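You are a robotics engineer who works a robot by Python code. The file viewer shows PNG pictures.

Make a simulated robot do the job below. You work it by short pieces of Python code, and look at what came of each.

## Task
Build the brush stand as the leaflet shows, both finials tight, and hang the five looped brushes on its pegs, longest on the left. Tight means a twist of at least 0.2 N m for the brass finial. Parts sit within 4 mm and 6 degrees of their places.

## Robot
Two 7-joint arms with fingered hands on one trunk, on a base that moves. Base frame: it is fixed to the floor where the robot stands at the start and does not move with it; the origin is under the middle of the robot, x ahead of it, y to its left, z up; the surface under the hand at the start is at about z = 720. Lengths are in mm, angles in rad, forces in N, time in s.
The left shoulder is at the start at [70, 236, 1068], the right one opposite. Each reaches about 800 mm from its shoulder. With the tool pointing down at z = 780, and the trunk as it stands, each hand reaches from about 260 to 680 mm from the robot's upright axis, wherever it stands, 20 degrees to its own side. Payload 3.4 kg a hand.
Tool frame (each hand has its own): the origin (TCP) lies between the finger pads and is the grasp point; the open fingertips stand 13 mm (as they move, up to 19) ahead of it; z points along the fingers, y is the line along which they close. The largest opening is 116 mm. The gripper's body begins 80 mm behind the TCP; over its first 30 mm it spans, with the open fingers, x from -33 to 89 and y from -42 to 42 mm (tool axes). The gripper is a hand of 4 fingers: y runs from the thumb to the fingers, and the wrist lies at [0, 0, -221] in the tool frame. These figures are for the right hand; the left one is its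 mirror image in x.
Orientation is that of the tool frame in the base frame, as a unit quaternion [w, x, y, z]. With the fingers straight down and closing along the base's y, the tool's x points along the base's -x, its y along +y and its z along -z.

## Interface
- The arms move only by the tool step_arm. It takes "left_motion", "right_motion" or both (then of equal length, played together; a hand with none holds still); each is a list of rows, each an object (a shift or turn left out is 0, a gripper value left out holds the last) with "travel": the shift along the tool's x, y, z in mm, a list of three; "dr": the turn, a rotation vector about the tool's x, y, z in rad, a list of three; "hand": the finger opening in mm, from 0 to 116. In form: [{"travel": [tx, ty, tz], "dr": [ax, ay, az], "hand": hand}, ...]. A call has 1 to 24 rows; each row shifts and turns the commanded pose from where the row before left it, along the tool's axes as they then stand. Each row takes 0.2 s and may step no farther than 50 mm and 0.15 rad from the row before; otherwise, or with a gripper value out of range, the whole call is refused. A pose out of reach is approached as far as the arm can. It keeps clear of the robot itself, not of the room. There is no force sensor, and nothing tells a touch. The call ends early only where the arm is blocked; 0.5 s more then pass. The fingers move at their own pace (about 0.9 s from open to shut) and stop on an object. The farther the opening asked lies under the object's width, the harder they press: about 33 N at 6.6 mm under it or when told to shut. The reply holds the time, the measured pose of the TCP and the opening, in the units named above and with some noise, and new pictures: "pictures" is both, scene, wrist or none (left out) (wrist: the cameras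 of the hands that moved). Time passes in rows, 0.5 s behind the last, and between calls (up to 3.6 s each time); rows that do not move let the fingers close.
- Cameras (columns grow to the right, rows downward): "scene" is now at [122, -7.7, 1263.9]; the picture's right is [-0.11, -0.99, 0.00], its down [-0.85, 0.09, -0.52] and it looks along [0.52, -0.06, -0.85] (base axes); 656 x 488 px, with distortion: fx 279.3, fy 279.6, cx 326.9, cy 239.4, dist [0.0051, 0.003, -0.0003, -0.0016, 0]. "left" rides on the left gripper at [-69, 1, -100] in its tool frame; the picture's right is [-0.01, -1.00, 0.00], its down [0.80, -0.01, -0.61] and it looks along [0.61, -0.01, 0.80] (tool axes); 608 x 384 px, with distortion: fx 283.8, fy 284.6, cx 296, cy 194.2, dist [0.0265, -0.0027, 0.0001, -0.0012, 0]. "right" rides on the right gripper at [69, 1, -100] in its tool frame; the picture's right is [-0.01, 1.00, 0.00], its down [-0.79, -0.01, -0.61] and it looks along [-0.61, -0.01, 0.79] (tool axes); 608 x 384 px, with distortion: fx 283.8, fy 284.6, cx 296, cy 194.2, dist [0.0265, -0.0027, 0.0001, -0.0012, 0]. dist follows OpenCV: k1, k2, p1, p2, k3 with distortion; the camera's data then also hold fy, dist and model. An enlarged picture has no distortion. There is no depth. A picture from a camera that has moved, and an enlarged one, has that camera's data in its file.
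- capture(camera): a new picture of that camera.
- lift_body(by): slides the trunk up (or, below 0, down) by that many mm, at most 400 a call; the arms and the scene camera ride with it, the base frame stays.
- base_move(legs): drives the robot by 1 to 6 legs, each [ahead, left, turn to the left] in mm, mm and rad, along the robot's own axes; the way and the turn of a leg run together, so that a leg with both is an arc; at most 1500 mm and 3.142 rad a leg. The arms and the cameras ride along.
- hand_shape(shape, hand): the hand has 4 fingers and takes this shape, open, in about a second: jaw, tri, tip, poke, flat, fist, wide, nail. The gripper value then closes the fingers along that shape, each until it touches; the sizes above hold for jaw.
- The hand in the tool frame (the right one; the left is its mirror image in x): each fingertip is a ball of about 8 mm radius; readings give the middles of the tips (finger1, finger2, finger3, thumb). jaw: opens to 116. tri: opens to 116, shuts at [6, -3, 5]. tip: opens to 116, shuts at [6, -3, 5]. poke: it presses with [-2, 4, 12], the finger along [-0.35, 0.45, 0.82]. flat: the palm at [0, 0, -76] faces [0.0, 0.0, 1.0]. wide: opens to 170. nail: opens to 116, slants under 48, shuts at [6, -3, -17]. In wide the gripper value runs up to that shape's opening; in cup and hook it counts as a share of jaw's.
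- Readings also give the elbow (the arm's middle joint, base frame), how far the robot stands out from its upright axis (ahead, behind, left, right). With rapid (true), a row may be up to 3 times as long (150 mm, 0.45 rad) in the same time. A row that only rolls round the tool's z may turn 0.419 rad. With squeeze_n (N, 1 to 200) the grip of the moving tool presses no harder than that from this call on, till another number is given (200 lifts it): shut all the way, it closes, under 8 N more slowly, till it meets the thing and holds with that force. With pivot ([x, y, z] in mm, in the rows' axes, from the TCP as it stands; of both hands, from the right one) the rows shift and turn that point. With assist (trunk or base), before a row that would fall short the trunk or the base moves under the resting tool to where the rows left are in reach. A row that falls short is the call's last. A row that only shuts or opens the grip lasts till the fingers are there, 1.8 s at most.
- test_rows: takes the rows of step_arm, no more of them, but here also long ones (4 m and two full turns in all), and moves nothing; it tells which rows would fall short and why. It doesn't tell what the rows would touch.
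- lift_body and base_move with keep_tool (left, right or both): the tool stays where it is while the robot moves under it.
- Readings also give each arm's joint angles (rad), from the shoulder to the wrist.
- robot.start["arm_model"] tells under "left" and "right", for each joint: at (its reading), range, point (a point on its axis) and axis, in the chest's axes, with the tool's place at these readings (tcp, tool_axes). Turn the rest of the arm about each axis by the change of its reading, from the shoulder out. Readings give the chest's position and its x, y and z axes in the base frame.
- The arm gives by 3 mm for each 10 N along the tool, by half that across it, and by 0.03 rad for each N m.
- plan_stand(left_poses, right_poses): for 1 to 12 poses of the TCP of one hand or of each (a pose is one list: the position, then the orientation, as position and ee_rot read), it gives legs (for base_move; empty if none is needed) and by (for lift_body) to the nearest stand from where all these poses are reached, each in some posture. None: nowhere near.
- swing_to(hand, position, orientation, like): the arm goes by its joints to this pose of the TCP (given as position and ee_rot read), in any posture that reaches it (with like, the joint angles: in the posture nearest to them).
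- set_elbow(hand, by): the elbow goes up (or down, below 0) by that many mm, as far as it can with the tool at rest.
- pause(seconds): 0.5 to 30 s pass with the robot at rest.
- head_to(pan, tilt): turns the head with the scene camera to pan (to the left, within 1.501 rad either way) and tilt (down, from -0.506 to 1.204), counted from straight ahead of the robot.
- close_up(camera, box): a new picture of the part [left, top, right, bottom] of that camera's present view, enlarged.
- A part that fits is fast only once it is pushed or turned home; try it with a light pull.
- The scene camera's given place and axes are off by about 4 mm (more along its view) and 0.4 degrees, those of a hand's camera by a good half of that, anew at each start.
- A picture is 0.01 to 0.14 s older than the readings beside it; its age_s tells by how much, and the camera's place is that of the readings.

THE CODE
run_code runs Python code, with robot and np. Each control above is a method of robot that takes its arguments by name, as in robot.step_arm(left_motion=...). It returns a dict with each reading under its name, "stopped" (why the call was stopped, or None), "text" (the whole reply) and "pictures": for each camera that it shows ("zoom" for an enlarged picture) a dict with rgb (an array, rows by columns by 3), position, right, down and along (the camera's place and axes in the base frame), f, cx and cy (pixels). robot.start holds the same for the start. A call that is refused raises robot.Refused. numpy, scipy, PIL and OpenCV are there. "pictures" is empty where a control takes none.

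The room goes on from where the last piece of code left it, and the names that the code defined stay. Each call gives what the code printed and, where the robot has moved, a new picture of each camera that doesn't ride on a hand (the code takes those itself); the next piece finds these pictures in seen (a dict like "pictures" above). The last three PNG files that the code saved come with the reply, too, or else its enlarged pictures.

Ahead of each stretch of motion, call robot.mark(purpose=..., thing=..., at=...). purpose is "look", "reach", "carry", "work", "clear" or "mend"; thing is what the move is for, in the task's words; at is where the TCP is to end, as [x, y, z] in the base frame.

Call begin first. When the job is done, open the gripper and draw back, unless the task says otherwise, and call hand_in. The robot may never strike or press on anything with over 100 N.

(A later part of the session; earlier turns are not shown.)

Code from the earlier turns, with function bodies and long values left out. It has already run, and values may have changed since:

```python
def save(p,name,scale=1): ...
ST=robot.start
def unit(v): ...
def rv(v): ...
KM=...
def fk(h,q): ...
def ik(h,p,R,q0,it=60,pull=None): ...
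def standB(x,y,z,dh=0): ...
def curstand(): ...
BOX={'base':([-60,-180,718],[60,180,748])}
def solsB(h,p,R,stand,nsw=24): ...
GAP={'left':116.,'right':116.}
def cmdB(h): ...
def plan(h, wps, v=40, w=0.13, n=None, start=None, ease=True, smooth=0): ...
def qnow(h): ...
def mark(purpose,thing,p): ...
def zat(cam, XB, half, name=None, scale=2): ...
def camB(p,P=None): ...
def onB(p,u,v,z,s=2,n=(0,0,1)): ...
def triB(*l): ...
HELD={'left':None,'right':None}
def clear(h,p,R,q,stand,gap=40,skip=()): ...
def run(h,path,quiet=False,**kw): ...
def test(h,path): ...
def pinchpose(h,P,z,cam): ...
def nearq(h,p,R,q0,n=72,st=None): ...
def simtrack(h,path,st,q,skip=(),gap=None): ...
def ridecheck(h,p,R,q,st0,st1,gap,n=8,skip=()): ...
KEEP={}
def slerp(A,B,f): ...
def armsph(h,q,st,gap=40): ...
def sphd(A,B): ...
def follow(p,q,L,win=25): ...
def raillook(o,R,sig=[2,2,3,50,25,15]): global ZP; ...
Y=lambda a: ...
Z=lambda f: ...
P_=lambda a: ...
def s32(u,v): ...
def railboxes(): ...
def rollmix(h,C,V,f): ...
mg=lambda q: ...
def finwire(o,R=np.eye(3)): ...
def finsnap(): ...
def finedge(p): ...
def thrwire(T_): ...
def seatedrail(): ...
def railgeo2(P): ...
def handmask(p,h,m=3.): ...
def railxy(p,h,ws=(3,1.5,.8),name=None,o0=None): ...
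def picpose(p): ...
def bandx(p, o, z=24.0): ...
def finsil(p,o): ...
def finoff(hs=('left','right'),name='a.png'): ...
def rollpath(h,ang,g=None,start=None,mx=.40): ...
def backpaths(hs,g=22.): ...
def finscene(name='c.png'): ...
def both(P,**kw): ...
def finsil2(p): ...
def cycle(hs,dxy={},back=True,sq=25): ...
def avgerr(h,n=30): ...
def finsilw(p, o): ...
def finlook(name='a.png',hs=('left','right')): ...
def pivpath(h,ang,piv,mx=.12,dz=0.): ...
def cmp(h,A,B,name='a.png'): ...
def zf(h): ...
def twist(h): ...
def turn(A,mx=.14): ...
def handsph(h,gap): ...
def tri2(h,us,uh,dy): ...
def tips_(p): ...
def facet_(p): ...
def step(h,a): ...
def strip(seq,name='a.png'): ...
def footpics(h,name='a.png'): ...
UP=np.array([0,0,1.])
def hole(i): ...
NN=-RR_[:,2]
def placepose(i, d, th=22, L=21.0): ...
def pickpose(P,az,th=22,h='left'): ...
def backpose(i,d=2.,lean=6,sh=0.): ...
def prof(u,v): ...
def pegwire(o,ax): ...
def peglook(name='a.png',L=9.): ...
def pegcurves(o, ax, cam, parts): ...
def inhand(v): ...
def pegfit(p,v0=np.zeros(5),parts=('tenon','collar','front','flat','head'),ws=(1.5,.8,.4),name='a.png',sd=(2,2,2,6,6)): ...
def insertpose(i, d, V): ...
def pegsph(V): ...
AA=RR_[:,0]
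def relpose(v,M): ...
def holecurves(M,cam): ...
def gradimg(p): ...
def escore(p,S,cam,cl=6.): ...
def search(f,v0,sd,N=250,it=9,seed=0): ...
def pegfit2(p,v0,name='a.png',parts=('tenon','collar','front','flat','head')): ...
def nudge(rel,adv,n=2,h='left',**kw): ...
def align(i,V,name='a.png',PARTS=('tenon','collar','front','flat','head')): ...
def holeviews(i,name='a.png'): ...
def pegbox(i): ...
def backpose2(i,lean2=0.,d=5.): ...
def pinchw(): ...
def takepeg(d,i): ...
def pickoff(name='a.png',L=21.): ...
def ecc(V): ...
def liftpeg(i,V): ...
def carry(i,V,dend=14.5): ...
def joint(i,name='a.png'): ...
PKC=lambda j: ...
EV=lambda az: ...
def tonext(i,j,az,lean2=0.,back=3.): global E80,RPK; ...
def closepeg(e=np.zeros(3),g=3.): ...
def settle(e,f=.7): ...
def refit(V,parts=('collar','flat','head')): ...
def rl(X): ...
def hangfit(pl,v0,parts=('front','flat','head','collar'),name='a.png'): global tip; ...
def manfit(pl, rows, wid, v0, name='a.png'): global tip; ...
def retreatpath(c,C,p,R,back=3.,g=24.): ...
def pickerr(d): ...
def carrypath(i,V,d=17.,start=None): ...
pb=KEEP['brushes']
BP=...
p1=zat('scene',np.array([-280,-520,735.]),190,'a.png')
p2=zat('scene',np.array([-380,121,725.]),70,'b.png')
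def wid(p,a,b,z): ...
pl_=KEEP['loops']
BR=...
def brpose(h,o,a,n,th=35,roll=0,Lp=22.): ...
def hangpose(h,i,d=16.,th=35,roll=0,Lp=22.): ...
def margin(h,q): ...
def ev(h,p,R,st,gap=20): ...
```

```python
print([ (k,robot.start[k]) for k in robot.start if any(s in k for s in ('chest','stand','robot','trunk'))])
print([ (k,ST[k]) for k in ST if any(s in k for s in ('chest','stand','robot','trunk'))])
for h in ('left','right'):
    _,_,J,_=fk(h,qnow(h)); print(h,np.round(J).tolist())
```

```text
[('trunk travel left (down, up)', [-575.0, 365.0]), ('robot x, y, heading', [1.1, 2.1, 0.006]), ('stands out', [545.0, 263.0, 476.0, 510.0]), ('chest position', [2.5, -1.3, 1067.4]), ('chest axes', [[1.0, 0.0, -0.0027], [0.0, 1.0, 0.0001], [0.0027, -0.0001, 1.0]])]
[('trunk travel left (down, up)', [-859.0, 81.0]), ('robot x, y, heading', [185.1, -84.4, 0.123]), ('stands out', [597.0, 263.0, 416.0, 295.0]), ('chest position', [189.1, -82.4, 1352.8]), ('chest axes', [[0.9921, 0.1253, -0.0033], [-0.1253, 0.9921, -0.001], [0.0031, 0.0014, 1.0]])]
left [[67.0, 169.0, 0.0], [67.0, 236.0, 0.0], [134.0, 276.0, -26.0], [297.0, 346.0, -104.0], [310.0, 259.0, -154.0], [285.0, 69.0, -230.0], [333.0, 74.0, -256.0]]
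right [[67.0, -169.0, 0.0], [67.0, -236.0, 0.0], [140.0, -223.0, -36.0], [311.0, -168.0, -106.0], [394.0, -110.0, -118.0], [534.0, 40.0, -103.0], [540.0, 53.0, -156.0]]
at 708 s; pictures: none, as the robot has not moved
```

```python
def twist(R0,R1,f,sg=0,ft=None):
    w=np.cross(R0[:,2],R1[:,2]); w=unit(w)*np.arctan2(np.linalg.norm(w),R0[:,2]@R1[:,2]) if np.linalg.norm(w)>1e-9 else w
    M=(rv(w)@R0).T@R1; ps=np.arctan2(M[1,0],M[0,0])
    if sg and ps*sg<0: ps+=sg*2*np.pi
    return rv(w*f)@R0@rv([0,0,ps*(f if ft is None else ft)])
def brsph(h,k,p,R,o=None,a=None):
    b=BR[k]; o=b['o'] if o is None else o; a=b['a'] if a is None else a; s=np.r_[0,np.linspace(18,b['L']-5,12)]
    return np.c_[(o+np.outer(s,a)-p)@R,np.r_[10,np.full(12,b['r']+1)]]
def simp(h,path,st,q,skip=(),show=0):
    ok,mj,w,Q=simtrack(h,path,st,q,skip); print(h,len(path),'ok',ok,'margin',mj,'maxstep',np.abs(np.diff([q]+Q,axis=0)).max().round(2),{k:v for k,v in w.items() if v[0]<25},'end',Q[-1].round(2))
    if show: print(np.array(Q)[::show])
    return Q
BOX['holder']=(np.array([-322,143,718.]),np.array([-268,375,738.]))
S1=standB(-612,-70,1235); st0=curstand(); dS=S1[0]-st0[0]
b=BR['black']; b['o']=np.array([-396.1,119.6,725.]); pk,Rk=brpose('left',b['o'],b['a'],b['n'])
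c,C=cmdB('left'); HELD['left']=None
for sg in (1,-1):
    pe=c-NN*35+[0,4,5]; PA=plan('left',[(pe,C,22.),(np.array([-120,170,1025.]),twist(C,Rk,.15,sg),22.),(np.array([-170,250,1000.]),twist(C,Rk,.5,sg),22.)],v=42,w=.14,smooth=2)
    Q=simp('left',PA,st0,qnow('left'),('table',))
    p1_,R1_=PA[-1][0]+dS,PA[-1][1]; PB=plan('left',[(pk+[10,25,110],twist(C,Rk,.85,sg),26.),(pk+[0,0,45],Rk,26.),(pk,Rk,26.)],v=42,w=.14,smooth=2,start=(p1_,R1_))
    Q=simp('left',PB,S1,Q[-1],('table',),4)
```

```text
left 14 ok False margin 0.0 maxstep 0.27 {'rail4': (19, 'hand', 0), 'peg1': (23, 'hand', 0), 'peg0': (-5, 'hand', 0)} end [ 2.08 -0.4  -2.57  2.51  0.93 -1.39 -3.  ]
left 14 ok False margin 0.0 maxstep 0.19 {'holder': (15, 'hand', 13)} end [ 1.21 -0.4  -2.57  2.51  1.27 -2.01 -3.  ]
[[ 2.02 -0.4  -2.57  2.51  0.92 -1.45 -3.  ]
 [ 1.5  -0.4  -2.57  2.51  1.04 -2.01 -3.  ]
 [ 1.34 -0.4  -2.57  2.51  1.19 -2.01 -3.  ]
 [ 1.21 -0.4  -2.57  2.51  1.3  -2.01 -3.  ]]
left 13 ok True margin 0.01 maxstep 0.13 {'rail4': (19, 'hand', 0), 'peg1': (23, 'hand', 0), 'peg0': (-4, 'hand', 0)} end [ 0.91  1.37 -1.97  2.51 -0.35 -1.22 -1.31]
left 14 ok False margin 0.0 maxstep 0.19 {'holder': (15, 'hand', 13)} end [-0.27  0.95 -1.09  2.16 -0.53 -1.09 -0.02]
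[[ 0.88  1.36 -1.98  2.51 -0.36 -1.25 -1.24]
 [ 0.4   1.3  -1.61  2.51 -0.4  -1.31 -0.8 ]
 [-0.22  1.22 -1.1   2.51 -0.48 -1.25 -0.42]
 [-0.28  1.   -1.08  2.26 -0.5  -1.13 -0.04]]
at 708 s; pictures: none, as the robot has not moved
```

```python
S1=standB(-612,-70,st0[0][2]); dS=S1[0]-st0[0]; sg=-1
pe=c-NN*35+[0,2,2]; PA=plan('left',[(pe,C,22.),(np.array([-105,170,1005.]),twist(C,Rk,.1,sg),22.),(np.array([-140,250,950.]),twist(C,Rk,.4,sg),22.)],v=42,w=.14,smooth=2)
Q=simp('left',PA,st0,qnow('left'),('table',))
print(ridecheck('left',PA[-1][0],PA[-1][1],Q[-1],st0,S1,22))
PB=plan('left',[(pk+[30,25,95],twist(C,Rk,.85,sg),26.),(pk+[0,0,40],Rk,26.),(pk,Rk,26.)],v=42,w=.14,smooth=2,start=(PA[-1][0]+dS,PA[-1][1]))
Q=simp('left',PB,S1,Q[-1],('table',),4)
HELD['left']=brsph('left','black',pk,Rk); ph,Rh=hangpose('left',0,42)
PC=plan('left',[(pk+[0,3,45],Rk,0),(np.array([-300,210,900.]),twist(Rk,Rh,.3,1),0),(np.array([-170,225,985.]),twist(Rk,Rh,.7,1),0),(ph-NN*35+[0,40,5],Rh,0),(ph,Rh,0)],v=40,w=.13,smooth=2,start=(pk,Rk))
Q=simp('left',PC[2:],S1,Q[-1],(),4); print([ (p+R@HELD['left'][-1,:3]).round().tolist() for p,R,g in PC[::3]])
HELD['left']=None
cr,Cr=cmdB('right'); b=BR['red']; pr_,Rr_=brpose('right',b['o'],b['a'],b['n'])
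for sg in (1,-1):
    PR=plan('right',[(cr+NN*5+[0,0,20],Cr,8.),(cr+[0,-25,65],Cr,8.),(np.array([-30,-120,1120.]),twist(Cr,Rr_,.15,sg),8.),(np.array([-60,-400,1030.]),twist(Cr,Rr_,.5,sg),24.)],v=45,w=.14,smooth=2)
    Q=simp('right',PR,st0,qnow('right'),('table',),4)
```

```text
left 11 ok True margin 0.23 maxstep 0.14 {'rail4': (19, 'hand', 0), 'peg0': (-5, 'hand', 0)} end [ 0.91  1.19 -2.03  2.26 -0.41 -1.2  -1.49]
{}
left 16 ok True margin 0.26 maxstep 0.14 {'holder': (15, 'hand', 15)} end [ 0.28  0.74 -1.77  1.63 -0.55 -1.03  0.48]
[[ 0.88  1.17 -2.02  2.25 -0.42 -1.22 -1.41]
 [ 0.71  1.08 -1.96  2.18 -0.42 -1.26 -0.88]
 [ 0.54  1.02 -1.89  2.09 -0.46 -1.21 -0.34]
 [ 0.37  0.9  -1.81  1.91 -0.5  -1.14  0.21]]
left 26 ok True margin 0.18 maxstep 0.3 {'leaf': (16, 'held', 9), 'tray': (18, 'held', 25), 'rail4': (23, 'held', 25), 'peg0': (0, 'held', 25)} end [ 1.23  0.7  -1.95  1.88  0.05 -1.21 -2.82]
[[ 0.37  0.94 -1.81  1.93 -0.49 -1.12  0.23]
 [ 0.56  1.18 -1.89  2.15 -0.47 -1.09 -0.29]
 [ 0.74  1.32 -1.91  2.25 -0.38 -1.03 -0.86]
 [ 0.9   1.33 -1.9   2.26 -0.25 -1.01 -1.44]
 [ 1.05  1.31 -1.9   2.22 -0.14 -0.97 -2.01]
 [ 1.15  1.07 -1.94  2.14 -0.08 -1.14 -2.47]
 [ 1.23  0.78 -1.97  1.96  0.01 -1.21 -2.81]]
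[[-154.0, 126.0, 749.0], [-140.0, 109.0, 809.0], [-134.0, 92.0, 845.0], [-136.0, 78.0, 861.0], [-132.0, 66.0, 851.0], [-130.0, 74.0, 837.0], [-125.0, 94.0, 824.0], [-118.0, 103.0, 801.0], [-99.0, 118.0, 791.0], [-54.0, 89.0, 788.0]]
right 16 ok False margin 0.0 maxstep 0.16 {'rail3': (3, 'hand', 0), 'rail4': (11, 'hand', 0), 'finR': (20, 'hand', 7)} end [ 0.67  0.68 -0.28  1.16 -2.32  2.01  3.  ]
[[ 1.13 -0.12 -1.02  0.89 -2.21  1.47  2.33]
 [ 1.01  0.28 -0.86  1.49 -2.1   1.79  2.67]
 [ 0.83  0.61 -0.67  1.68 -2.    1.93  2.96]
 [ 0.64  0.68 -0.38  1.47 -2.17  2.01  3.  ]]
right 15 ok True margin 0.21 maxstep 0.23 {'rail3': (4, 'hand', 0), 'rail4': (12, 'hand', 0), 'finR': (18, 'hand', 7)} end [ 0.88  0.98 -0.88  1.29 -1.8   1.79  0.12]
[[ 1.13 -0.12 -1.01  0.9  -2.21  1.47  2.33]
 [ 1.04  0.35 -0.91  1.51 -2.02  1.75  2.1 ]
 [ 0.92  0.75 -0.82  1.65 -1.81  1.79  1.39]
 [ 0.87  0.95 -0.85  1.42 -1.76  1.8   0.47]]
at 708 s; pictures: none, as the robot has not moved
```

```python
BOX['rest']=(np.array([-382,-607,718.]),np.array([-250,-396,733.]))
ROLL={'red':0,'yellow':14,'green':0,'blue':0}
def brframe(phi,yaw=0.):
    # brush tipped phi from lying (tip toward the robot) to hanging
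    R=rv([0,0,yaw])@rv([0,-np.radians(phi),0]); return R@np.array([-1.,0,0]),R@UP
YN=np.arctan2(NN[1],NN[0])
def rcarry(k,i,p,R,ih=None,d=42.):
    b=BR[k]; ih=ih or (R.T@(b['o']-p),R.T@np.c_[b['a'],b['n'],np.cross(b['a'],b['n'])])
    def tp(o,a,n): T=np.c_[a,n,np.cross(a,n)]@ih[1].T; return o-T@ih[0],T,0.
    y=min(b['o'][1],-450); H=hole(i)
    W=[(p+[0,-2,42],R,0.),tp(np.array([-175,.6*y+.4*-470,905.]),*brframe(32)),tp(np.array([-95,-425,1035.]),*brframe(78)),tp(np.array([-62,-300,1048.]),*brframe(90,YN*.6)),tp(H-NN*62+AA*45+UP*10,-UP,-NN),tp(H-NN*(d+10),-UP,-NN),tp(H-NN*d,-UP,-NN)]
    return plan('right',W,v=42,w=.13,smooth=2,start=(p,R))
def rreach(k,c,C,g=24.,up=30.):
    b=BR[k]; p,R=brpose('right',b['o'],b['a'],b['n'],roll=ROLL[k]); y=min(p[1],-455); c1=c-NN*32+UP*2
    W=[(c1,C,g),(c1+AA*60-NN*10+UP*14,C,g),(np.array([-85,-330,1025.]),slerp(C,R,.1),g),(np.array([-130,-450,975.]),slerp(C,R,.35),g),(np.r_[p[0]+25,y,p[2]+110],slerp(C,R,.88),g),(p+[2,0,up+22],R,g),(p+[0,0,up],R,g)]
    return plan('right',W,v=44,w=.13,smooth=2,start=(c,C))
def cyc(st,v=0):
    q=Q[-1].copy(); c_,C_=PR[-1][0]+st[0]-st0[0],PR[-1][1]; out=[]
    for i,k in enumerate(('red','yellow','green','blue')):
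        b=BR[k]; p,R=brpose('right',b['o'],b['a'],b['n'],roll=ROLL[k]); HELD['right']=None
        P1=plan('right',[(p+[10,10,90],slerp(C_,R,.85),24.),(p+[0,0,30],R,24.)],start=(c_,C_)) if i==0 else rreach(k,c_,C_)
        P1+=[[p,R,24.]]; ok,mj,w,Q1=simtrack('right',P1,st,q,('table','rest')); HELD['right']=brsph('right',k,p,R)
        P2=rcarry(k,i+1,p,R,d=16.); ok2,mj2,w2,Q2=simtrack('right',P2,st,Q1[-1],('table','rest'),gap=10); q=Q2[-1]; c_,C_=P2[-1][:2]
        out+=[(ok and ok2,mj,mj2,w.get('leaf',(99,))[:2],w2.get('leaf',(99,))[:2])]
        if v: print(k,len(P1),len(P2),{k:v for k,v in w.items() if v[0]<22},{k:v for k,v in w2.items() if v[0]<22},Q1[-1].round(2),q.round(2))
    HELD['right']=None; return out
for x,y,z in ((-612,-70,1235),(-585,-70,1235),(-585,-100,1235),(-585,-70,1200),(-570,-60,1250),(-600,-90,1200)): print(x,y,z,cyc(standB(x,y,z)))
cyc(standB(-585,-70,1235),1);
```

```text
-612 -70 1235 [(True, np.float64(0.17), np.float64(0.0), (99,), (19, 'hand')), (True, np.float64(0.01), np.float64(0.02), (-23, 'fore'), (-17, 'fore')), (True, np.float64(0.02), np.float64(0.0), (21, 'hand'), (22, 'hand')), (True, np.float64(0.01), np.float64(0.02), (22, 'hand'), (23, 'hand'))]
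-585 -70 1235 [(True, np.float64(0.19), np.float64(0.0), (99,), (19, 'hand')), (True, np.float64(0.04), np.float64(0.01), (-19, 'fore'), (-14, 'fore')), (True, np.float64(0.07), np.float64(0.0), (21, 'hand'), (22, 'hand')), (True, np.float64(0.03), np.float64(0.01), (22, 'hand'), (23, 'hand'))]
-585 -100 1235 [(True, np.float64(0.19), np.float64(0.0), (99,), (19, 'hand')), (True, np.float64(0.04), np.float64(0.02), (-17, 'fore'), (-13, 'hand')), (True, np.float64(0.07), np.float64(0.0), (21, 'hand'), (22, 'hand')), (True, np.float64(0.03), np.float64(0.0), (22, 'hand'), (23, 'hand'))]
-585 -70 1200 [(True, np.float64(0.14), np.float64(0.0), (99,), (19, 'hand')), (True, np.float64(0.0), np.float64(0.0), (-19, 'fore'), (-14, 'fore')), (True, np.float64(0.0), np.float64(0.0), (21, 'hand'), (22, 'hand')), (True, np.float64(0.0), np.float64(0.02), (22, 'hand'), (23, 'hand'))]
-570 -60 1250 [(False, np.float64(0.22), np.float64(0.0), (99,), (19, 'hand')), (True, np.float64(0.0), np.float64(0.0), (-21, 'fore'), (-13, 'hand')), (False, np.float64(0.0), np.float64(0.0), (21, 'hand'), (22, 'hand')), (False, np.float64(0.0), np.float64(0.0), (22, 'hand'), (23, 'hand'))]
-600 -90 1200 [(True, np.float64(0.12), np.float64(0.0), (99,), (19, 'hand')), (True, np.float64(0.0), np.float64(0.0), (-19, 'fore'), (-14, 'fore')), (True, np.float64(0.0), np.float64(0.0), (21, 'hand'), (22, 'hand')), (True, np.float64(0.0), np.float64(0.01), (22, 'hand'), (23, 'hand'))]
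red 15 25 {} {'leaf': (19, 'hand', 23), 'rail3': (1, 'held', 24), 'peg2': (6, 'hand', 23), 'peg1': (-10, 'held', 24), 'peg0': (13, 'hand', 24)} [ 0.71  0.88 -1.13  0.77 -1.91  1.62 -1.8 ] [ 1.29 -0.01 -1.65  1.51 -2.81  1.41  0.  ]
yellow 23 24 {'leaf': (-19, 'fore', 22), 'rail3': (20, 'hand', 0), 'peg3': (19, 'hand', 2), 'peg2': (6, 'hand', 0), 'peg1': (4, 'hand', 0)} {'leaf': (-14, 'fore', 0), 'rail2': (5, 'held', 23), 'rail3': (-3, 'held', 23), 'peg3': (8, 'hand', 22), 'peg2': (-10, 'held', 23), 'peg1': (3, 'hand', 23)} [ 1.07  0.79 -1.85  1.26 -1.6   1.51 -0.96] [ 1.3  -0.01 -1.66  1.49 -2.79  1.59  0.14]
green 22 22 {'leaf': (21, 'hand', 0), 'rail3': (14, 'hand', 0), 'peg3': (8, 'hand', 0), 'peg2': (3, 'hand', 0)} {'rail2': (1, 'held', 21), 'peg4': (7, 'hand', 20), 'peg3': (-10, 'held', 21), 'peg2': (13, 'hand', 21)} [ 1.03  0.85 -1.81  0.82 -1.4   1.47 -1.61] [ 1.32  0.33 -1.68  1.8  -2.82  1.36  0.01]
blue 21 21 {'rail2': (19, 'hand', 0), 'peg4': (7, 'hand', 0), 'peg3': (4, 'hand', 0)} {'rail1': (5, 'held', 20), 'rail2': (-1, 'held', 20), 'peg4': (-10, 'held', 20), 'peg3': (13, 'hand', 20)} [ 1.1   0.89 -1.9   1.15 -1.4   1.41 -1.34] [ 1.38  0.49 -1.73  1.91 -2.8   1.29  0.03]
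at 708 s; pictures: none, as the robot has not moved
```

```python
THB=35
def brpose(h,o,a,n,th=None,roll=0,Lp=22.):
    t=np.radians(th or THB); n=rv(a*np.radians(roll))@n; return pinchpose(h,o+a*Lp,-n*np.cos(t)+a*np.sin(t),-a*np.cos(t)-n*np.sin(t))
def hangpose(h,i,d=16.,th=None,roll=0,Lp=22.): return brpose(h,hole(i)-NN*d,-UP,-NN,th,roll,Lp)
def sh(o): return [(int(a[0]),float(a[1]),float(a[2]),a[3][0],a[4][0]) for a in o]
for THB in (35,42):
  for ro in (-12,-22):
    ROLL={k:ro for k in ROLL}
    for x,y,z in ((-600,-70,1235),(-585,-70,1280),(-585,-120,1280),(-560,-120,1320)): print(THB,ro,x,y,z,sh(cyc(standB(x,y,z))))
```

```text
35 -12 -600 -70 1235 [(0, 0.17, 0.0, 99, 20), (1, 0.01, 0.02, 17, 22), (0, 0.03, 0.05, 23, 23), (1, 0.06, 0.06, 25, 25)]
35 -12 -585 -70 1280 [(0, 0.08, 0.0, 99, 20), (0, 0.0, 0.0, -45, -45), (0, 0.0, 0.0, -45, -45), (0, 0.0, 0.0, -45, -45)]
35 -12 -585 -120 1280 [(0, 0.16, 0.0, 99, 20), (0, 0.0, 0.0, 17, 22), (0, 0.0, 0.0, 23, 23), (0, 0.0, 0.0, 25, 25)]
35 -12 -560 -120 1320 [(0, 0.23, 0.0, 99, 12), (0, 0.0, 0.0, 17, 21), (0, 0.0, 0.0, 23, -18), (0, 0.0, 0.0, -44, -44)]
35 -22 -600 -70 1235 [(0, 0.1, 0.0, 99, 23), (0, 0.0, 0.0, -45, -42), (0, 0.0, 0.0, -45, -44), (0, 0.0, 0.0, -45, -44)]
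35 -22 -585 -70 1280 [(0, 0.03, 0.0, 99, 23), (0, 0.0, 0.0, -45, -45), (0, 0.0, 0.0, -45, -45), (0, 0.0, 0.0, -45, -45)]
35 -22 -585 -120 1280 [(0, 0.23, 0.0, 99, 23), (0, 0.0, 0.0, 24, 24), (0, 0.0, 0.0, 26, 26), (0, 0.0, 0.0, -45, -45)]
35 -22 -560 -120 1320 [(0, 0.05, 0.0, 99, 20), (0, 0.0, 0.0, -42, -42), (0, 0.0, 0.0, -42, -42), (0, 0.0, 0.0, -42, -41)]
42 -12 -600 -70 1235 [(0, 0.09, 0.0, 99, 32), (1, 0.0, 0.01, 16, 23), (0, 0.01, 0.0, 33, 99), (1, 0.01, 0.05, 33, 99)]
42 -12 -585 -70 1280 [(0, 0.1, 0.0, 99, 32), (0, 0.0, 0.0, -45, -45), (0, 0.0, 0.0, -45, -45), (0, 0.0, 0.0, -45, -45)]
42 -12 -585 -120 1280 [(0, 0.18, 0.0, 99, 32), (1, 0.01, 0.01, 16, 23), (0, 0.01, 0.0, 33, 99), (0, 0.0, 0.0, -45, -45)]
42 -12 -560 -120 1320 [(0, 0.23, 0.0, 99, 32), (0, 0.0, 0.0, 16, 23), (0, 0.0, 0.0, 33, 99), (0, 0.0, 0.0, 33, 99)]
42 -22 -600 -70 1235 [(0, 0.0, 0.0, 99, 32), (0, 0.0, 0.0, -45, -42), (0, 0.0, 0.0, -45, -44), (0, 0.0, 0.0, -45, -44)]
42 -22 -585 -70 1280 [(0, 0.08, 0.0, 99, 32), (0, 0.0, 0.0, 24, 29), (0, 0.0, 0.0, -45, -45), (0, 0.0, 0.0, -45, -45)]
42 -22 -585 -120 1280 [(0, 0.13, 0.0, 99, 32), (1, 0.0, 0.03, 24, 30), (0, 0.03, 0.0, 99, 99), (0, 0.0, 0.0, -45, -45)]
42 -22 -560 -120 1320 [(0, 0.1, 0.0, 99, 32), (0, 0.0, 0.0, -41, -42), (0, 0.0, 0.0, -42, -42), (0, 0.0, 0.0, -42, -42)]
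at 708 s; pictures: none, as the robot has not moved
```

```python
THB=38; st=standB(-590,-70,1235); HELD['right']=None
def lst2(h,p,R,st,n=18):
    for q in solsB(h,p,R,st,n):
        c=clear(h,p,R,q,st,20,('table','rest','rail0','rail1','rail2','rail3','rail4','peg0','peg1','peg2','peg3','peg4')); _,_,J,_=fk(h,q); print('  ',q.round(2),'m',round(margin(h,q),2),'clr',min(c.values()),'elb',(st[0]+J[3]).round())
for ro in (0,-14):
    print('roll',ro,'pick red'); b=BR['red']; lst2('right',*brpose('right',b['o'],b['a'],b['n'],roll=ro),st)
    print('hang 1'); lst2('right',*hangpose('right',1,roll=ro),st)
print('yellow'); b=BR['yellow']; lst2('right',*brpose('right',b['o'],b['a'],b['n'],roll=-14),st)
print('hang 4'); lst2('right',*hangpose('right',4,roll=0),st)
```

```text
1.8  -2.23] m 0.12 clr (87, 'fore') elb [-359. -416. 1044.]
   [ 0.61  0.36  0.47  0.57 -0.4  -1.8   0.91] m 0.21 clr (87, 'fore') elb [-359. -416. 1044.]
   [ 0.67  0.28  0.78  0.57  2.38  1.75 -2.31] m 0.26 clr (77, 'fore') elb [-347. -401. 1047.]
   [ 0.67  0.28  0.78  0.57 -0.76 -1.75  0.83] m 0.26 clr (77, 'fore') elb [-347. -401. 1047.]
   [ 0.76  0.22  1.1   0.57  2.04  1.67 -2.37] m 0.33 clr (69, 'fore') elb [-334. -391. 1055.]
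   [ 0.76  0.22  1.1   0.57 -1.1  -1.67  0.77] m 0.33 clr (69, 'fore') elb [-334. -391. 1055.]
   [ 0.86  0.19  1.41  0.57  1.7   1.58 -2.4 ] m 0.42 clr (64, 'fore') elb [-320. -385. 1067.]
   [ 0.86  0.19  1.41  0.57 -1.44 -1.58  0.75] m 0.42 clr (64, 'fore') elb [-320. -385. 1067.]
   [ 0.96  0.19  1.72  0.57  1.37  1.49 -2.39] m 0.52 clr (62, 'fore') elb [-309. -385. 1081.]
   [ 0.96  0.19  1.72  0.57 -1.78 -1.49  0.75] m 0.52 clr (62, 'fore') elb [-309. -385. 1081.]
   [ 1.06  0.22  2.04  0.57  1.03  1.4  -2.36] m 0.53 clr (66, 'fore') elb [-300. -390. 1097.]
   [ 1.06  0.22  2.04  0.57 -2.12 -1.4   0.78] m 0.53 clr (66, 'fore') elb [-300. -390. 1097.]
   [ 1.15  0.28  2.35  0.57  0.68  1.33 -2.3 ] m 0.22 clr (73, 'fore') elb [-296. -401. 1112.]
   [ 1.15  0.28  2.35  0.57 -2.47 -1.33  0.85] m 0.22 clr (73, 'fore') elb [-296. -401. 1112.]
   [ 1.11  0.74 -2.22  0.57 -1.11  1.42 -1.88] m 0.35 clr (118, 'fore') elb [-335. -473. 1124.]
   [ 1.11  0.74 -2.22  0.57  2.03 -1.42  1.26] m 0.35 clr (118, 'fore') elb [-335. -473. 1124.]
   [ 0.99  0.78 -1.8   0.57 -1.45  1.51 -1.86] m 0.49 clr (122, 'fore') elb [-348. -479. 1112.]
   [ 0.99  0.78 -1.8   0.57  1.69 -1.51  1.29] m 0.49 clr (122, 'fore') elb [-348. -479. 1112.]
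   [ 0.84  0.78 -1.36  0.57 -1.79  1.61 -1.86] m 0.4 clr (122, 'fore') elb [-359. -479. 1097.]
   [ 0.84  0.78 -1.36  0.57  1.35 -1.61  1.28] m 0.4 clr (122, 'fore') elb [-359. -479. 1097.]
   [ 0.71  0.74 -0.94  0.57 -2.13  1.69 -1.9 ] m 0.31 clr (119, 'fore') elb [-368. -473. 1082.]
   [ 0.71  0.74 -0.94  0.57  1.01 -1.69  1.25] m 0.31 clr (119, 'fore') elb [-368. -473. 1082.]
hang 1
   [ 1.19 -0.01 -1.52  1.48 -2.85  1.43 -0.13] m 0.01 clr (29, 'hand') elb [-268. -274. 1136.]
   [ 0.95 -0.05 -1.28  1.48  0.05 -1.47  2.79] m 0.21 clr (29, 'hand') elb [-297. -264. 1085.]
   [ 0.72 -0.15 -1.05  1.48 -0.19 -1.45  2.56] m 0.25 clr (29, 'hand') elb [-335. -240. 1045.]
   [ 0.52 -0.29 -0.85  1.48  2.71  1.39 -0.79] m 0.11 clr (29, 'hand') elb [-379. -206. 1023.]
   [ 0.52 -0.29 -0.85  1.48 -0.43 -1.39  2.35] m 0.11 clr (29, 'hand') elb [-379. -206. 1023.]
   [ 2.08 -0.39 -2.4   1.48 -2.02  0.85  0.57] m 0.01 clr (29, 'hand') elb [-298. -183. 1336.]
   [ 2.08 -0.39 -2.4   1.48  1.12 -0.85 -2.57] m 0.01 clr (29, 'hand') elb [-298. -183. 1336.]
   [ 1.88 -0.23 -2.21  1.48 -2.2   1.04  0.43] m 0.17 clr (29, 'hand') elb [-269. -222. 1300.]
   [ 1.88 -0.23 -2.21  1.48  0.94 -1.04 -2.71] m 0.17 clr (29, 'hand') elb [-269. -222. 1300.]
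   [ 1.67 -0.1  -2.    1.48 -2.4   1.21  0.26] m 0.3 clr (29, 'hand') elb [-254. -252. 1251.]
   [ 1.67 -0.1  -2.    1.48  0.74 -1.21 -2.88] m 0.12 clr (29, 'hand') elb [-254. -252. 1251.]
   [ 1.44 -0.03 -1.76  1.48 -2.62  1.34  0.07] m 0.25 clr (29, 'hand') elb [-253. -270. 1194.]
roll -14 pick red
hang 1
   [ 1.19  0.15 -1.51  1.61 -2.79  1.22 -0.31] m 0.07 clr (33, 'hand') elb [-267. -318. 1136.]
   [ 1.19  0.15 -1.51  1.61  0.35 -1.22  2.83] m 0.17 clr (33, 'hand') elb [-267. -318. 1136.]
   [ 0.93  0.1  -1.24  1.61  0.17 -1.28  2.58] m 0.42 clr (33, 'hand') elb [-296. -305. 1079.]
   [ 0.69 -0.02 -1.    1.61 -0.02 -1.3   2.34] m 0.38 clr (33, 'hand') elb [-336. -277. 1036.]
   [ 0.49 -0.18 -0.79  1.61 -0.2  -1.28  2.09] m 0.22 clr (33, 'hand') elb [-380. -237. 1011.]
   [ 0.31 -0.38 -0.61  1.61  2.76  1.21 -1.29] m 0.02 clr (33, 'hand') elb [-424. -189. 1007.]
   [ 0.31 -0.38 -0.61  1.61 -0.38 -1.21  1.85] m 0.02 clr (33, 'hand') elb [-424. -189. 1007.]
   [ 2.12 -0.28 -2.45  1.61 -2.3   0.66  0.62] m 0.12 clr (33, 'hand') elb [-292. -212. 1351.]
   [ 2.12 -0.28 -2.45  1.61  0.85 -0.66 -2.52] m 0.12 clr (33, 'hand') elb [-292. -212. 1351.]
   [ 1.93 -0.1  -2.25  1.61 -2.37  0.83  0.38] m 0.3 clr (33, 'hand') elb [-264. -257. 1313.]
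   [ 1.93 -0.1  -2.25  1.61  0.77 -0.83 -2.76] m 0.24 clr (33, 'hand') elb [-264. -257. 1313.]
   [ 1.7   0.04 -2.03  1.61 -2.49  0.99  0.15] m 0.38 clr (33, 'hand') elb [-249. -292. 1260.]
   [ 1.7   0.04 -2.03  1.61  0.66 -0.99 -2.99] m 0.01 clr (33, 'hand') elb [-249. -292. 1260.]
   [ 1.46  0.13 -1.77  1.61 -2.63  1.12 -0.08] m 0.23 clr (33, 'hand') elb [-250. -313. 1199.]
yellow
   [ 0.48  0.67 -0.65  0.98 -2.03  1.87 -1.61] m 0.14 clr (19, 'hand') elb [-398. -462. 1046.]
   [ 0.48  0.67 -0.65  0.98  1.11 -1.87  1.54] m 0.14 clr (19, 'hand') elb [-398. -462. 1046.]
   [ 0.39  0.51 -0.3   0.98 -2.37  1.99 -1.7 ] m 0.01 clr (19, 'hand') elb [-405. -433. 1022.]
   [ 0.39  0.51 -0.3   0.98  0.77 -1.99  1.44] m 0.01 clr (19, 'hand') elb [-405. -433. 1022.]
   [ 0.59 -0.1   0.92  0.98  2.35  1.99 -2.34] m 0.02 clr (-8, 'fore') elb [-356. -301. 1017.]
   [ 0.59 -0.1   0.92  0.98 -0.79 -1.99  0.8 ] m 0.02 clr (-8, 'fore') elb [-356. -301. 1017.]
   [ 0.74 -0.18  1.25  0.98  2.01  1.86 -2.44] m 0.15 clr (-16, 'fore') elb [-331. -283. 1040.]
   [ 0.74 -0.18  1.25  0.98 -1.13 -1.86  0.7 ] m 0.15 clr (-16, 'fore') elb [-331. -283. 1040.]
   [ 0.91 -0.21  1.59  0.98  1.68  1.71 -2.48] m 0.19 clr (-19, 'fore') elb [-306. -277. 1069.]
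   [ 0.91 -0.21  1.59  0.98 -1.46 -1.71  0.66] m 0.19 clr (-19, 'fore') elb [-306. -277. 1069.]
   [ 1.09 -0.18  1.92  0.98  1.37  1.55 -2.48] m 0.22 clr (-16, 'fore') elb [-285. -284. 1100.]
   [ 1.09 -0.18  1.92  0.98 -1.77 -1.55  0.67] m 0.22 clr (-16, 'fore') elb [-285. -284. 1100.]
   [ 1.24 -0.09  2.25  0.98  1.05  1.41 -2.42] m 0.31 clr (-8, 'fore') elb [-269. -303. 1129.]
   [ 1.24 -0.09  2.25  0.98 -2.09 -1.41  0.72] m 0.31 clr (-8, 'fore') elb [-269. -303. 1129.]
   [ 1.35  0.03  2.56  0.98  0.72  1.29 -2.32] m 0.01 clr (5, 'fore') elb [-261. -331. 1154.]
   [ 1.35  0.03  2.56  0.98 -2.42 -1.29  0.82] m 0.01 clr (5, 'fore') elb [-261. -331. 1154.]
   [ 1.32  0.68 -2.45  0.98 -0.74  1.29 -1.71] m 0.11 clr (19, 'hand') elb [-311. -464. 1159.]
   [ 1.32  0.68 -2.45  0.98  2.4  -1.29  1.43] m 0.11 clr (19, 'hand') elb [-311. -464. 1159.]
   [ 1.14  0.79 -2.03  0.98 -1.07  1.42 -1.61] m 0.54 clr (19, 'hand') elb [-336. -481. 1136.]
   [ 1.14  0.79 -2.03  0.98  2.07 -1.42  1.53] m 0.54 clr (19, 'hand') elb [-336. -481. 1136.]
   [ 0.89  0.82 -1.55  0.98 -1.39  1.56 -1.56] m 0.44 clr (19, 'hand') elb [-361. -487. 1107.]
   [ 0.89  0.82 -1.55  0.98  1.75 -1.56  1.58] m 0.44 clr (19, 'hand') elb [-361. -487. 1107.]
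   [ 0.66  0.78 -1.07  0.98 -1.7   1.72 -1.56] m 0.29 clr (19, 'hand') elb [-382. -480. 1076.]
   [ 0.66  0.78 -1.07  0.98  1.44 -1.72  1.58] m 0.29 clr (19, 'hand') elb [-382. -480. 1076.]
hang 4
   [ 1.16  0.49 -1.47  1.87 -2.82  1.34 -0.2 ] m 0.04 clr (23, 'hand') elb [-288. -410. 1137.]
   [ 1.16  0.49 -1.47  1.87  0.32 -1.34  2.94] m 0.06 clr (23, 'hand') elb [-288. -410. 1137.]
   [ 0.84  0.41 -1.14  1.87  0.15 -1.4   2.67] m 0.33 clr (23, 'hand') elb [-319. -392. 1071.]
   [ 0.58  0.25 -0.86  1.87 -0.04 -1.42  2.4 ] m 0.59 clr (23, 'hand') elb [-358. -354. 1020.]
   [ 0.38  0.04 -0.64  1.87 -0.22 -1.38  2.13] m 0.44 clr (23, 'hand') elb [-399. -300.  990.]
   [ 0.23 -0.21 -0.47  1.87  2.76  1.31 -1.27] m 0.1 clr (23, 'hand') elb [-438. -236.  983.]
   [ 0.23 -0.21 -0.47  1.87 -0.38 -1.3   1.87] m 0.19 clr (23, 'hand') elb [-438. -236.  983.]
   [ 2.02  0.17 -2.37  1.87 -2.45  0.94  0.55] m 0.19 clr (23, 'hand') elb [-268. -333. 1336.]
   [ 2.02  0.17 -2.37  1.87  0.69 -0.94 -2.59] m 0.19 clr (23, 'hand') elb [-268. -333. 1336.]
   [ 1.78  0.36 -2.12  1.87 -2.54  1.1   0.3 ] m 0.32 clr (23, 'hand') elb [-261. -378. 1277.]
   [ 1.78  0.36 -2.12  1.87  0.6  -1.1  -2.84] m 0.16 clr (23, 'hand') elb [-261. -378. 1277.]
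   [ 1.49  0.47 -1.81  1.87 -2.67  1.24  0.05] m 0.19 clr (23, 'hand') elb [-268. -405. 1208.]
at 708 s; pictures: none, as the robot has not moved
```

```python
THB=38; ROLL={'red':-8,'yellow':-14,'green':-10,'blue':-10}
st=standB(-590,-70,1250); k='red'; b=BR[k]; p,R=brpose('right',b['o'],b['a'],b['n'],roll=ROLL[k])
for q0 in ([.99,.78,-1.8,.57,-1.45,1.51,-1.86],[1.2,.7,-2.3,.57,-1.,1.4,-1.88],[.84,.78,-1.36,.57,1.35,-1.61,1.28]):
    q=nearq('right',p,R,q0,st=st); P2=rcarry(k,1,p,R,d=16.); HELD['right']=None; ok,mj,w,Q2=simtrack('right',P2,st,q,('table','rest'),gap=10)
    print(ok,mj); print(np.c_[np.array(Q2),[(st[0]+fk('right',x)[2][3])[2] for x in Q2]][::3])
```

```text
Traceback (most recent call last):
  File "code427", line 4, in <module>
    q=nearq('right',p,R,q0,st=st); P2=rcarry(k,1,p,R,d=16.); HELD['right']=None; ok,mj,w,Q2=simtrack('right',P2,st,q,('table','rest'),gap=10)
  File "code80", line 2, in nearq
    def nearq(h,p,R,q0,n=72,st=None): return min(solsB(h,p,R,st or curstand(),n),key=lambda q:np.abs(q-np.array(q0)).sum())
                                             ~~~^^^^^^^^^^^^^^^^^^^^^^^^^^^^^^^^^^^^^^^^^^^^^^^^^^^^^^^^^^^^^^^^^^^^^^^^^^^
ValueError: min() iterable argument is empty
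at 708 s; pictures: none, as the robot has not moved
```

```python
import time
def qtrack(h,path,st,q):
    Q=[]; m=9
    for p,R,g in path:
        q,ok=ik(h,st[1].T@(p-st[0]),st[1].T@R,q,it=25); Q.append(q); m=min(m,margin(h,q) if ok else -1,q[3]-.45)
    return m,Q
def cycm(st,q0,v=0):
    out=[]; q=None
    for i,k in enumerate(('red','yellow','green','blue')):
        b=BR[k]; p,R=brpose('right',b['o'],b['a'],b['n'],roll=ROLL[k])
        if i==0:
            q,ok=ik('right',st[1].T@(p-st[0]),st[1].T@R,q0); m1=margin('right',q) if ok else -1
        else: m1,Q1=qtrack('right',(rreach(k,c_,C_)+[[p,R,0]])[::-1][::2][::-1],st,q); q=Q1[-1]
        P2=rcarry(k,i+1,p,R,d=16.); m2,Q2=qtrack('right',P2[::-1][::2][::-1],st,q); q=Q2[-1]; c_,C_=P2[-1][:2]; out+=[m1,m2]
        if v and i==0: print(np.c_[np.array(Q2),[(st[0]+st[1]@fk('right',x)[2][3])[2] for x in Q2]])
        if min(m1,m2)<0 and not v: break
    return np.round(out,2)
t0=time.time(); res=[]
for dh in (0,.2,.35):
  for x in (-560,-600):
    for y in (-90,-150):
      for z in (1180,1240,1300):
        st=standB(x,y,z,dh)
        for nm,q0 in (('A',[.99,.78,-1.8,.8,-1.45,1.51,-1.86]),('B',[.7,.78,-1.1,.8,1.2,-1.65,1.3])):
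            o=cycm(st,np.array(q0)); res.append((o.min(),dh,x,y,z,nm,o))
res.sort(key=lambda r:-r[0]); print(time.time()-t0)
for r in res[:14]: print(r)
r=[r for r in res if r[5]=='A'][0]; print(r); cycm(standB(*r[2:5],r[1]),np.array([.99,.78,-1.8,.8,-1.45,1.51,-1.86]),1)
```

```text
3.653813362121582
(np.float64(0.19), 0, -600, -90, 1180, 'A', array([0.36, 0.19, 0.25, 0.21, 0.26, 0.21, 0.26, 0.19]))
(np.float64(0.17), 0, -600, -150, 1180, 'A', array([0.38, 0.17, 0.25, 0.19, 0.27, 0.18, 0.27, 0.18]))
(np.float64(0.12), 0, -560, -150, 1300, 'B', array([0.44, 0.12, 0.19, 0.18, 0.13, 0.16, 0.19, 0.16]))
(np.float64(0.09), 0, -600, -150, 1240, 'A', array([0.46, 0.09, 0.11, 0.12, 0.12, 0.13, 0.15, 0.14]))
(np.float64(0.06), 0, -560, -150, 1240, 'B', array([0.31, 0.06, 0.13, 0.08, 0.06, 0.07, 0.08, 0.07]))
(np.float64(0.05), 0, -560, -90, 1240, 'A', array([0.51, 0.05, 0.08, 0.08, 0.11, 0.08, 0.13, 0.07]))
(np.float64(0.05), 0, -560, -150, 1240, 'A', array([0.53, 0.05, 0.07, 0.07, 0.08, 0.07, 0.1 , 0.06]))
(np.float64(0.05), 0, -600, -150, 1240, 'B', array([0.28, 0.11, 0.13, 0.19, 0.08, 0.13, 0.05, 0.12]))
(np.float64(0.05), 0.2, -600, -150, 1240, 'A', array([0.59, 0.05, 0.1 , 0.07, 0.12, 0.06, 0.11, 0.06]))
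(np.float64(0.03), 0, -560, -90, 1180, 'A', array([0.42, 0.03, 0.09, 0.05, 0.12, 0.05, 0.1 , 0.04]))
(np.float64(0.02), 0, -560, -150, 1180, 'A', array([0.43, 0.02, 0.11, 0.04, 0.12, 0.03, 0.11, 0.02]))
(np.float64(0.02), 0.2, -600, -90, 1180, 'A', array([0.47, 0.02, 0.08, 0.04, 0.1 , 0.03, 0.09, 0.03]))
(np.float64(0.0), 0, -560, -150, 1180, 'B', array([0.21, 0.02, 0.04, 0.04, 0.  , 0.03, 0.  , 0.02]))
(np.float64(0.0), 0, -600, -90, 1180, 'B', array([0.18, 0.13, 0.01, 0.07, 0.  , 0.06, 0.  , 0.07]))
(np.float64(0.19), 0, -600, -90, 1180, 'A', array([0.36, 0.19, 0.25, 0.21, 0.26, 0.21, 0.26, 0.19]))
[[   1.16    0.99   -1.77    0.89   -1.42    1.69   -1.82 1106.02]
 [   1.29    1.23   -1.72    1.28   -1.44    1.64   -1.66 1144.21]
 [   1.39    1.42   -1.65    1.58   -1.46    1.54   -1.52 1165.93]
 [   1.45    1.55   -1.58    1.82   -1.5     1.4    -1.4  1175.73]
 [   1.48    1.62   -1.55    2.01   -1.59    1.23   -1.28 1179.59]
 [   1.5     1.65   -1.53    2.16   -1.76    1.04   -1.12 1180.89]
 [   1.5     1.58   -1.54    2.28   -2.04    0.92   -0.85 1179.24]
 [   1.48    1.37   -1.57    2.33   -2.35    0.95   -0.54 1172.86]
 [   1.46    1.09   -1.58    2.3    -2.51    1.11   -0.33 1164.41]
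 [   1.46    0.78   -1.58    2.21   -2.57    1.28   -0.21 1156.51]
 [   1.45    0.48   -1.58    2.04   -2.59    1.38   -0.13 1150.45]
 [   1.45    0.2    -1.59    1.79   -2.6     1.39   -0.12 1146.23]
 [   1.44    0.01   -1.59    1.5    -2.59    1.3    -0.18 1143.73]]
at 708 s; pictures: none, as the robot has not moved
```

```python
res=[]; qA=np.array([.99,.78,-1.8,.8,-1.45,1.51,-1.86])
for dh in (0,.12):
  for x in (-590,-610,-630):
    for y in (-80,-110,-140):
      for z in (1110,1140,1170):
        o=cycm(standB(x,y,z,dh),qA); res.append((o.min(),dh,x,y,z,o))
res.sort(key=lambda r:-r[0])
for r in res[:12]: print(r)
```

```text
(np.float64(0.22), 0, -610, -80, 1170, array([0.33, 0.23, 0.29, 0.25, 0.22, 0.24, 0.3 , 0.23]))
(np.float64(0.22), 0, -610, -110, 1170, array([0.34, 0.22, 0.29, 0.24, 0.23, 0.23, 0.3 , 0.23]))
(np.float64(0.21), 0, -610, -140, 1170, array([0.35, 0.21, 0.29, 0.24, 0.24, 0.22, 0.3 , 0.22]))
(np.float64(0.21), 0, -630, -110, 1170, array([0.31, 0.27, 0.29, 0.33, 0.21, 0.29, 0.29, 0.31]))
(np.float64(0.2), 0.12, -630, -80, 1170, array([0.35, 0.2 , 0.27, 0.22, 0.25, 0.21, 0.28, 0.21]))
(np.float64(0.19), 0, -630, -140, 1170, array([0.32, 0.19, 0.27, 0.32, 0.22, 0.3 , 0.3 , 0.3 ]))
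(np.float64(0.19), 0.12, -630, -110, 1170, array([0.37, 0.19, 0.26, 0.21, 0.25, 0.21, 0.27, 0.2 ]))
(np.float64(0.19), 0.12, -630, -140, 1140, array([0.32, 0.19, 0.27, 0.21, 0.19, 0.19, 0.26, 0.19]))
(np.float64(0.19), 0.12, -630, -140, 1170, array([0.38, 0.19, 0.26, 0.21, 0.26, 0.19, 0.27, 0.2 ]))
(np.float64(0.18), 0, -610, -140, 1140, array([0.29, 0.22, 0.28, 0.24, 0.18, 0.22, 0.24, 0.23]))
(np.float64(0.18), 0.12, -630, -80, 1140, array([0.3 , 0.2 , 0.26, 0.22, 0.18, 0.21, 0.25, 0.21]))
(np.float64(0.18), 0.12, -630, -110, 1140, array([0.31, 0.19, 0.27, 0.21, 0.18, 0.21, 0.25, 0.19]))
at 708 s; pictures: none, as the robot has not moved
```

```python
c,C=cmdB('left'); mark('work','peg',c-NN*3); run('left',[[c-NN*3,C,3.]])
pl,pr=holeviews(0,'b.png')
```

```text
left t 709.1 at [ -42.46   88.88 1015.  ] err [2.41 0.19 0.02] rot err mrad [ 0.75  7.46 -6.67] gap 2.8 q [1.19, 0.51, -2.01, 2.02, -0.06, -1.6, -2.7] elb [-225.  346. 1247.] chest z 1352.8
[[-18.7, 8.9, 3.8], [-18.6, -10.2, 4.8]]
at 709 s; pictures: scene, b.png
```

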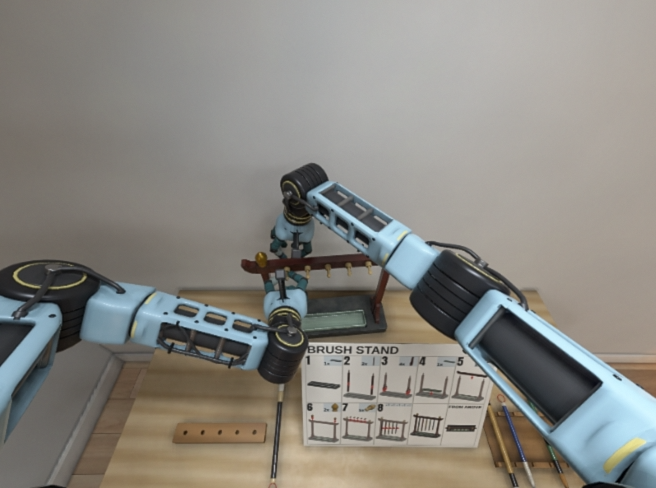

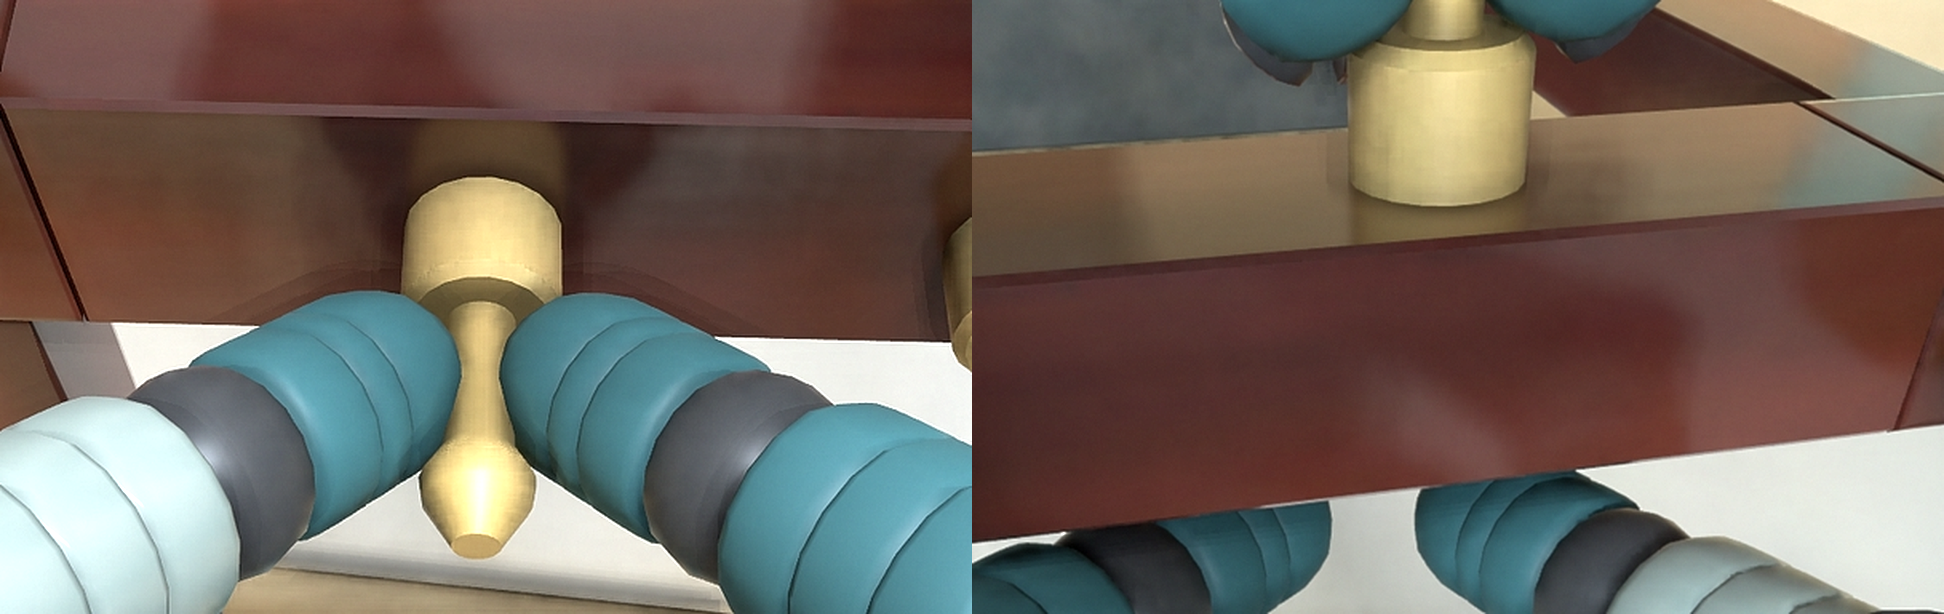

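```python
st0=curstand(); S1=standB(-615,-100,st0[0][2]); S2=standB(-615,-100,1170); dS=S1[0]-st0[0]; THB=38
b=BR['black']; pk,Rk=brpose('left',b['o'],b['a'],b['n']); HELD['left']=HELD['right']=None
c,C=cmdB('left'); GAP['left']=22.
PA=[[c+NN*2.3,C,22.],[c+NN*2.3,C,22.],[c-NN*8,C,22.]]+plan('left',[(c-NN*35+[0,2,2],C,22.),(np.array([-105,175,1005.]),twist(C,Rk,.12,-1),24.),(np.array([-150,260,925.]),twist(C,Rk,.55,-1),26.)],v=36,w=.13,smooth=2,start=(c-NN*8,C)); GAP['left']=3.
QA=simp('left',PA,st0,qnow('left'),('table',)); print(ridecheck('left',PA[-1][0],PA[-1][1],QA[-1],st0,S1,22))
cr,Cr=cmdB('right'); b=BR['red']; pr_,Rr_=brpose('right',b['o'],b['a'],b['n'],roll=ROLL['red'])
PR=[[cr,Cr,8.]]*2+plan('right',[(cr+NN*5+[0,0,20],Cr,8.),(cr+[0,-25,68],Cr,8.),(np.array([-45,-120,1120.]),twist(Cr,Rr_,.2,-1),8.),(np.array([-110,-350,1075.]),twist(Cr,Rr_,.62,-1),20.),(np.array([-150,-480,1000.]),twist(Cr,Rr_,.97,-1),24.)],v=45,w=.14,smooth=2)
QR=simp('right',PR,st0,qnow('right'),('table',),4)
print(ridecheck('right',PR[-1][0],PR[-1][1],QR[-1],st0,S1,24),ridecheck('right',PR[-1][0]+dS,PR[-1][1],QR[-1],S1,S2,24))
def pairclear(QL,QR,st):
    n=max(len(QL),len(QR)); return round(min(sphd(np.vstack(armsph('left',QL[min(i,len(QL)-1)],st,24)),np.vstack(armsph('right',QR[min(i,len(QR)-1)],st,24))) for i in range(n)))
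print(pairclear(QA,QR,st0)); test('right',PR); test('left',PA)
PB=plan('left',[(pk+[20,15,85],twist(C,Rk,.9,-1),26.),(pk+[0,0,35],Rk,26.),(pk,Rk,26.)],v=42,w=.14,smooth=2,start=(PA[-1][0]+dS,PA[-1][1]))
Q=simp('left',PB,S1,QA[-1],('table',))
```

```text
left 18 ok True margin 0.23 maxstep 0.14 {'postL': (22, 'hand', 0), 'rail3': (7, 'hand', 0), 'rail4': (3, 'hand', 0), 'finL': (22, 'hand', 0), 'peg1': (6, 'hand', 0), 'peg0': (0, 'hand', 2)} end [ 0.8   1.21 -1.95  2.2  -0.44 -1.12 -1.01]
{}
right 27 ok True margin 0.0 maxstep 0.2 {'rail3': (-4, 'hand', 0), 'rail4': (3, 'hand', 0), 'finL': (17, 'hand', 0), 'peg0': (23, 'hand', 0)} end [ 0.87  0.97 -1.    1.   -1.83  1.99 -1.66]
[[ 1.11 -0.17 -1.03  0.8  -2.23  1.4   2.3 ]
 [ 1.11  0.08 -0.97  1.21 -2.13  1.63  2.28]
 [ 0.98  0.56 -0.86  1.68 -1.86  1.82  1.73]
 [ 0.89  0.82 -0.79  1.69 -1.68  1.86  0.99]
 [ 0.84  0.99 -0.79  1.59 -1.63  1.93  0.22]
 [ 0.82  1.05 -0.85  1.4  -1.66  1.98 -0.56]
 [ 0.85  1.   -0.95  1.11 -1.77  2.01 -1.36]]
{} {'rest': (61, 'hand', np.float64(1.0))}
19
every row is in reach
every row is in reach
left 12 ok True margin 0.32 maxstep 0.16 {'holder': (17, 'hand', 11)} end [ 0.28  0.8  -1.8   1.61 -0.65 -1.01  0.59]
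at 709 s; pictures: scene
```

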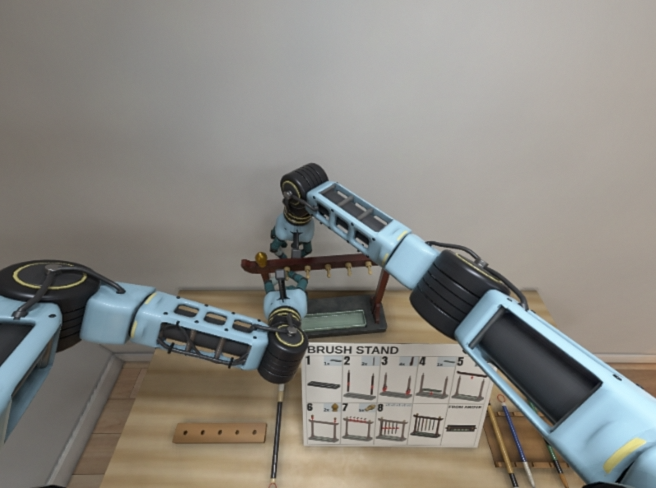

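```python
PR=[[cr,Cr,8.]]*4+plan('right',[(cr+NN*5+[0,0,20],Cr,8.),(cr+[0,-25,68],Cr,8.),(np.array([-45,-120,1120.]),twist(Cr,Rr_,0,-1,.2),8.),(np.array([-100,-350,1070.]),twist(Cr,Rr_,.2,-1,.62),20.),(np.array([-120,-470,1000.]),twist(Cr,Rr_,.6,-1,.97),24.)],v=45,w=.14,smooth=2)
QR=simp('right',PR,st0,qnow('right'),('table',)); print(pairclear(QA,QR,st0))
print(ridecheck('right',PR[-1][0],PR[-1][1],QR[-1],st0,S1,24),ridecheck('right',PR[-1][0]+dS,PR[-1][1],QR[-1],S1,S2,24))
P1=plan('right',[(pr_+[0,0,30],Rr_,24.),(pr_,Rr_,24.)],start=(PR[-1][0]+S2[0]-st0[0],PR[-1][1])); Q1=simp('right',P1,S2,QR[-1],('table','rest'))
print(cycm(S2,Q1[-1],1))
```

```text
right 29 ok True margin 0.23 maxstep 0.2 {'rail3': (-4, 'hand', 0), 'rail4': (3, 'hand', 0), 'finL': (17, 'hand', 0), 'peg0': (23, 'hand', 0)} end [ 0.76  1.1  -0.86  1.2  -1.73  1.77 -1.58]
19
{} {}
right 5 ok True margin 0.1 maxstep 0.12 {} end [ 0.82  0.85 -1.04  0.76 -1.91  1.86 -1.87]
[[   0.83    0.91   -1.02    0.87   -1.88    1.92   -1.82 1054.52]
 [   0.76    1.12   -0.89    1.25   -1.75    1.89   -1.64 1082.18]
 [   0.69    1.31   -0.77    1.55   -1.63    1.73   -1.49 1113.63]
 [   0.65    1.45   -0.69    1.79   -1.57    1.51   -1.37 1142.97]
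 [   0.64    1.54   -0.66    1.97   -1.61    1.28   -1.25 1163.35]
 [   0.64    1.58   -0.64    2.13   -1.75    1.08   -1.09 1172.23]
 [   0.65    1.47   -0.64    2.24   -2.05    1.02   -0.87 1148.61]
 [   0.7     1.17   -0.69    2.27   -2.37    1.16   -0.76 1089.89]
 [   0.79    0.86   -0.82    2.24   -2.6     1.35   -0.7  1046.66]
 [   0.87    0.57   -0.96    2.14   -2.76    1.5    -0.64 1027.7 ]
 [   0.96    0.31   -1.09    1.97   -2.86    1.56   -0.57 1027.73]
 [   1.12    0.1    -1.25    1.7    -2.83    1.5    -0.44 1060.08]
 [   1.17   -0.08   -1.27    1.4    -2.84    1.38   -0.47 1072.43]]
[0.14 0.   0.02 0.04 0.   0.01 0.   0.05]
at 709 s; pictures: none, as the robot has not moved
```

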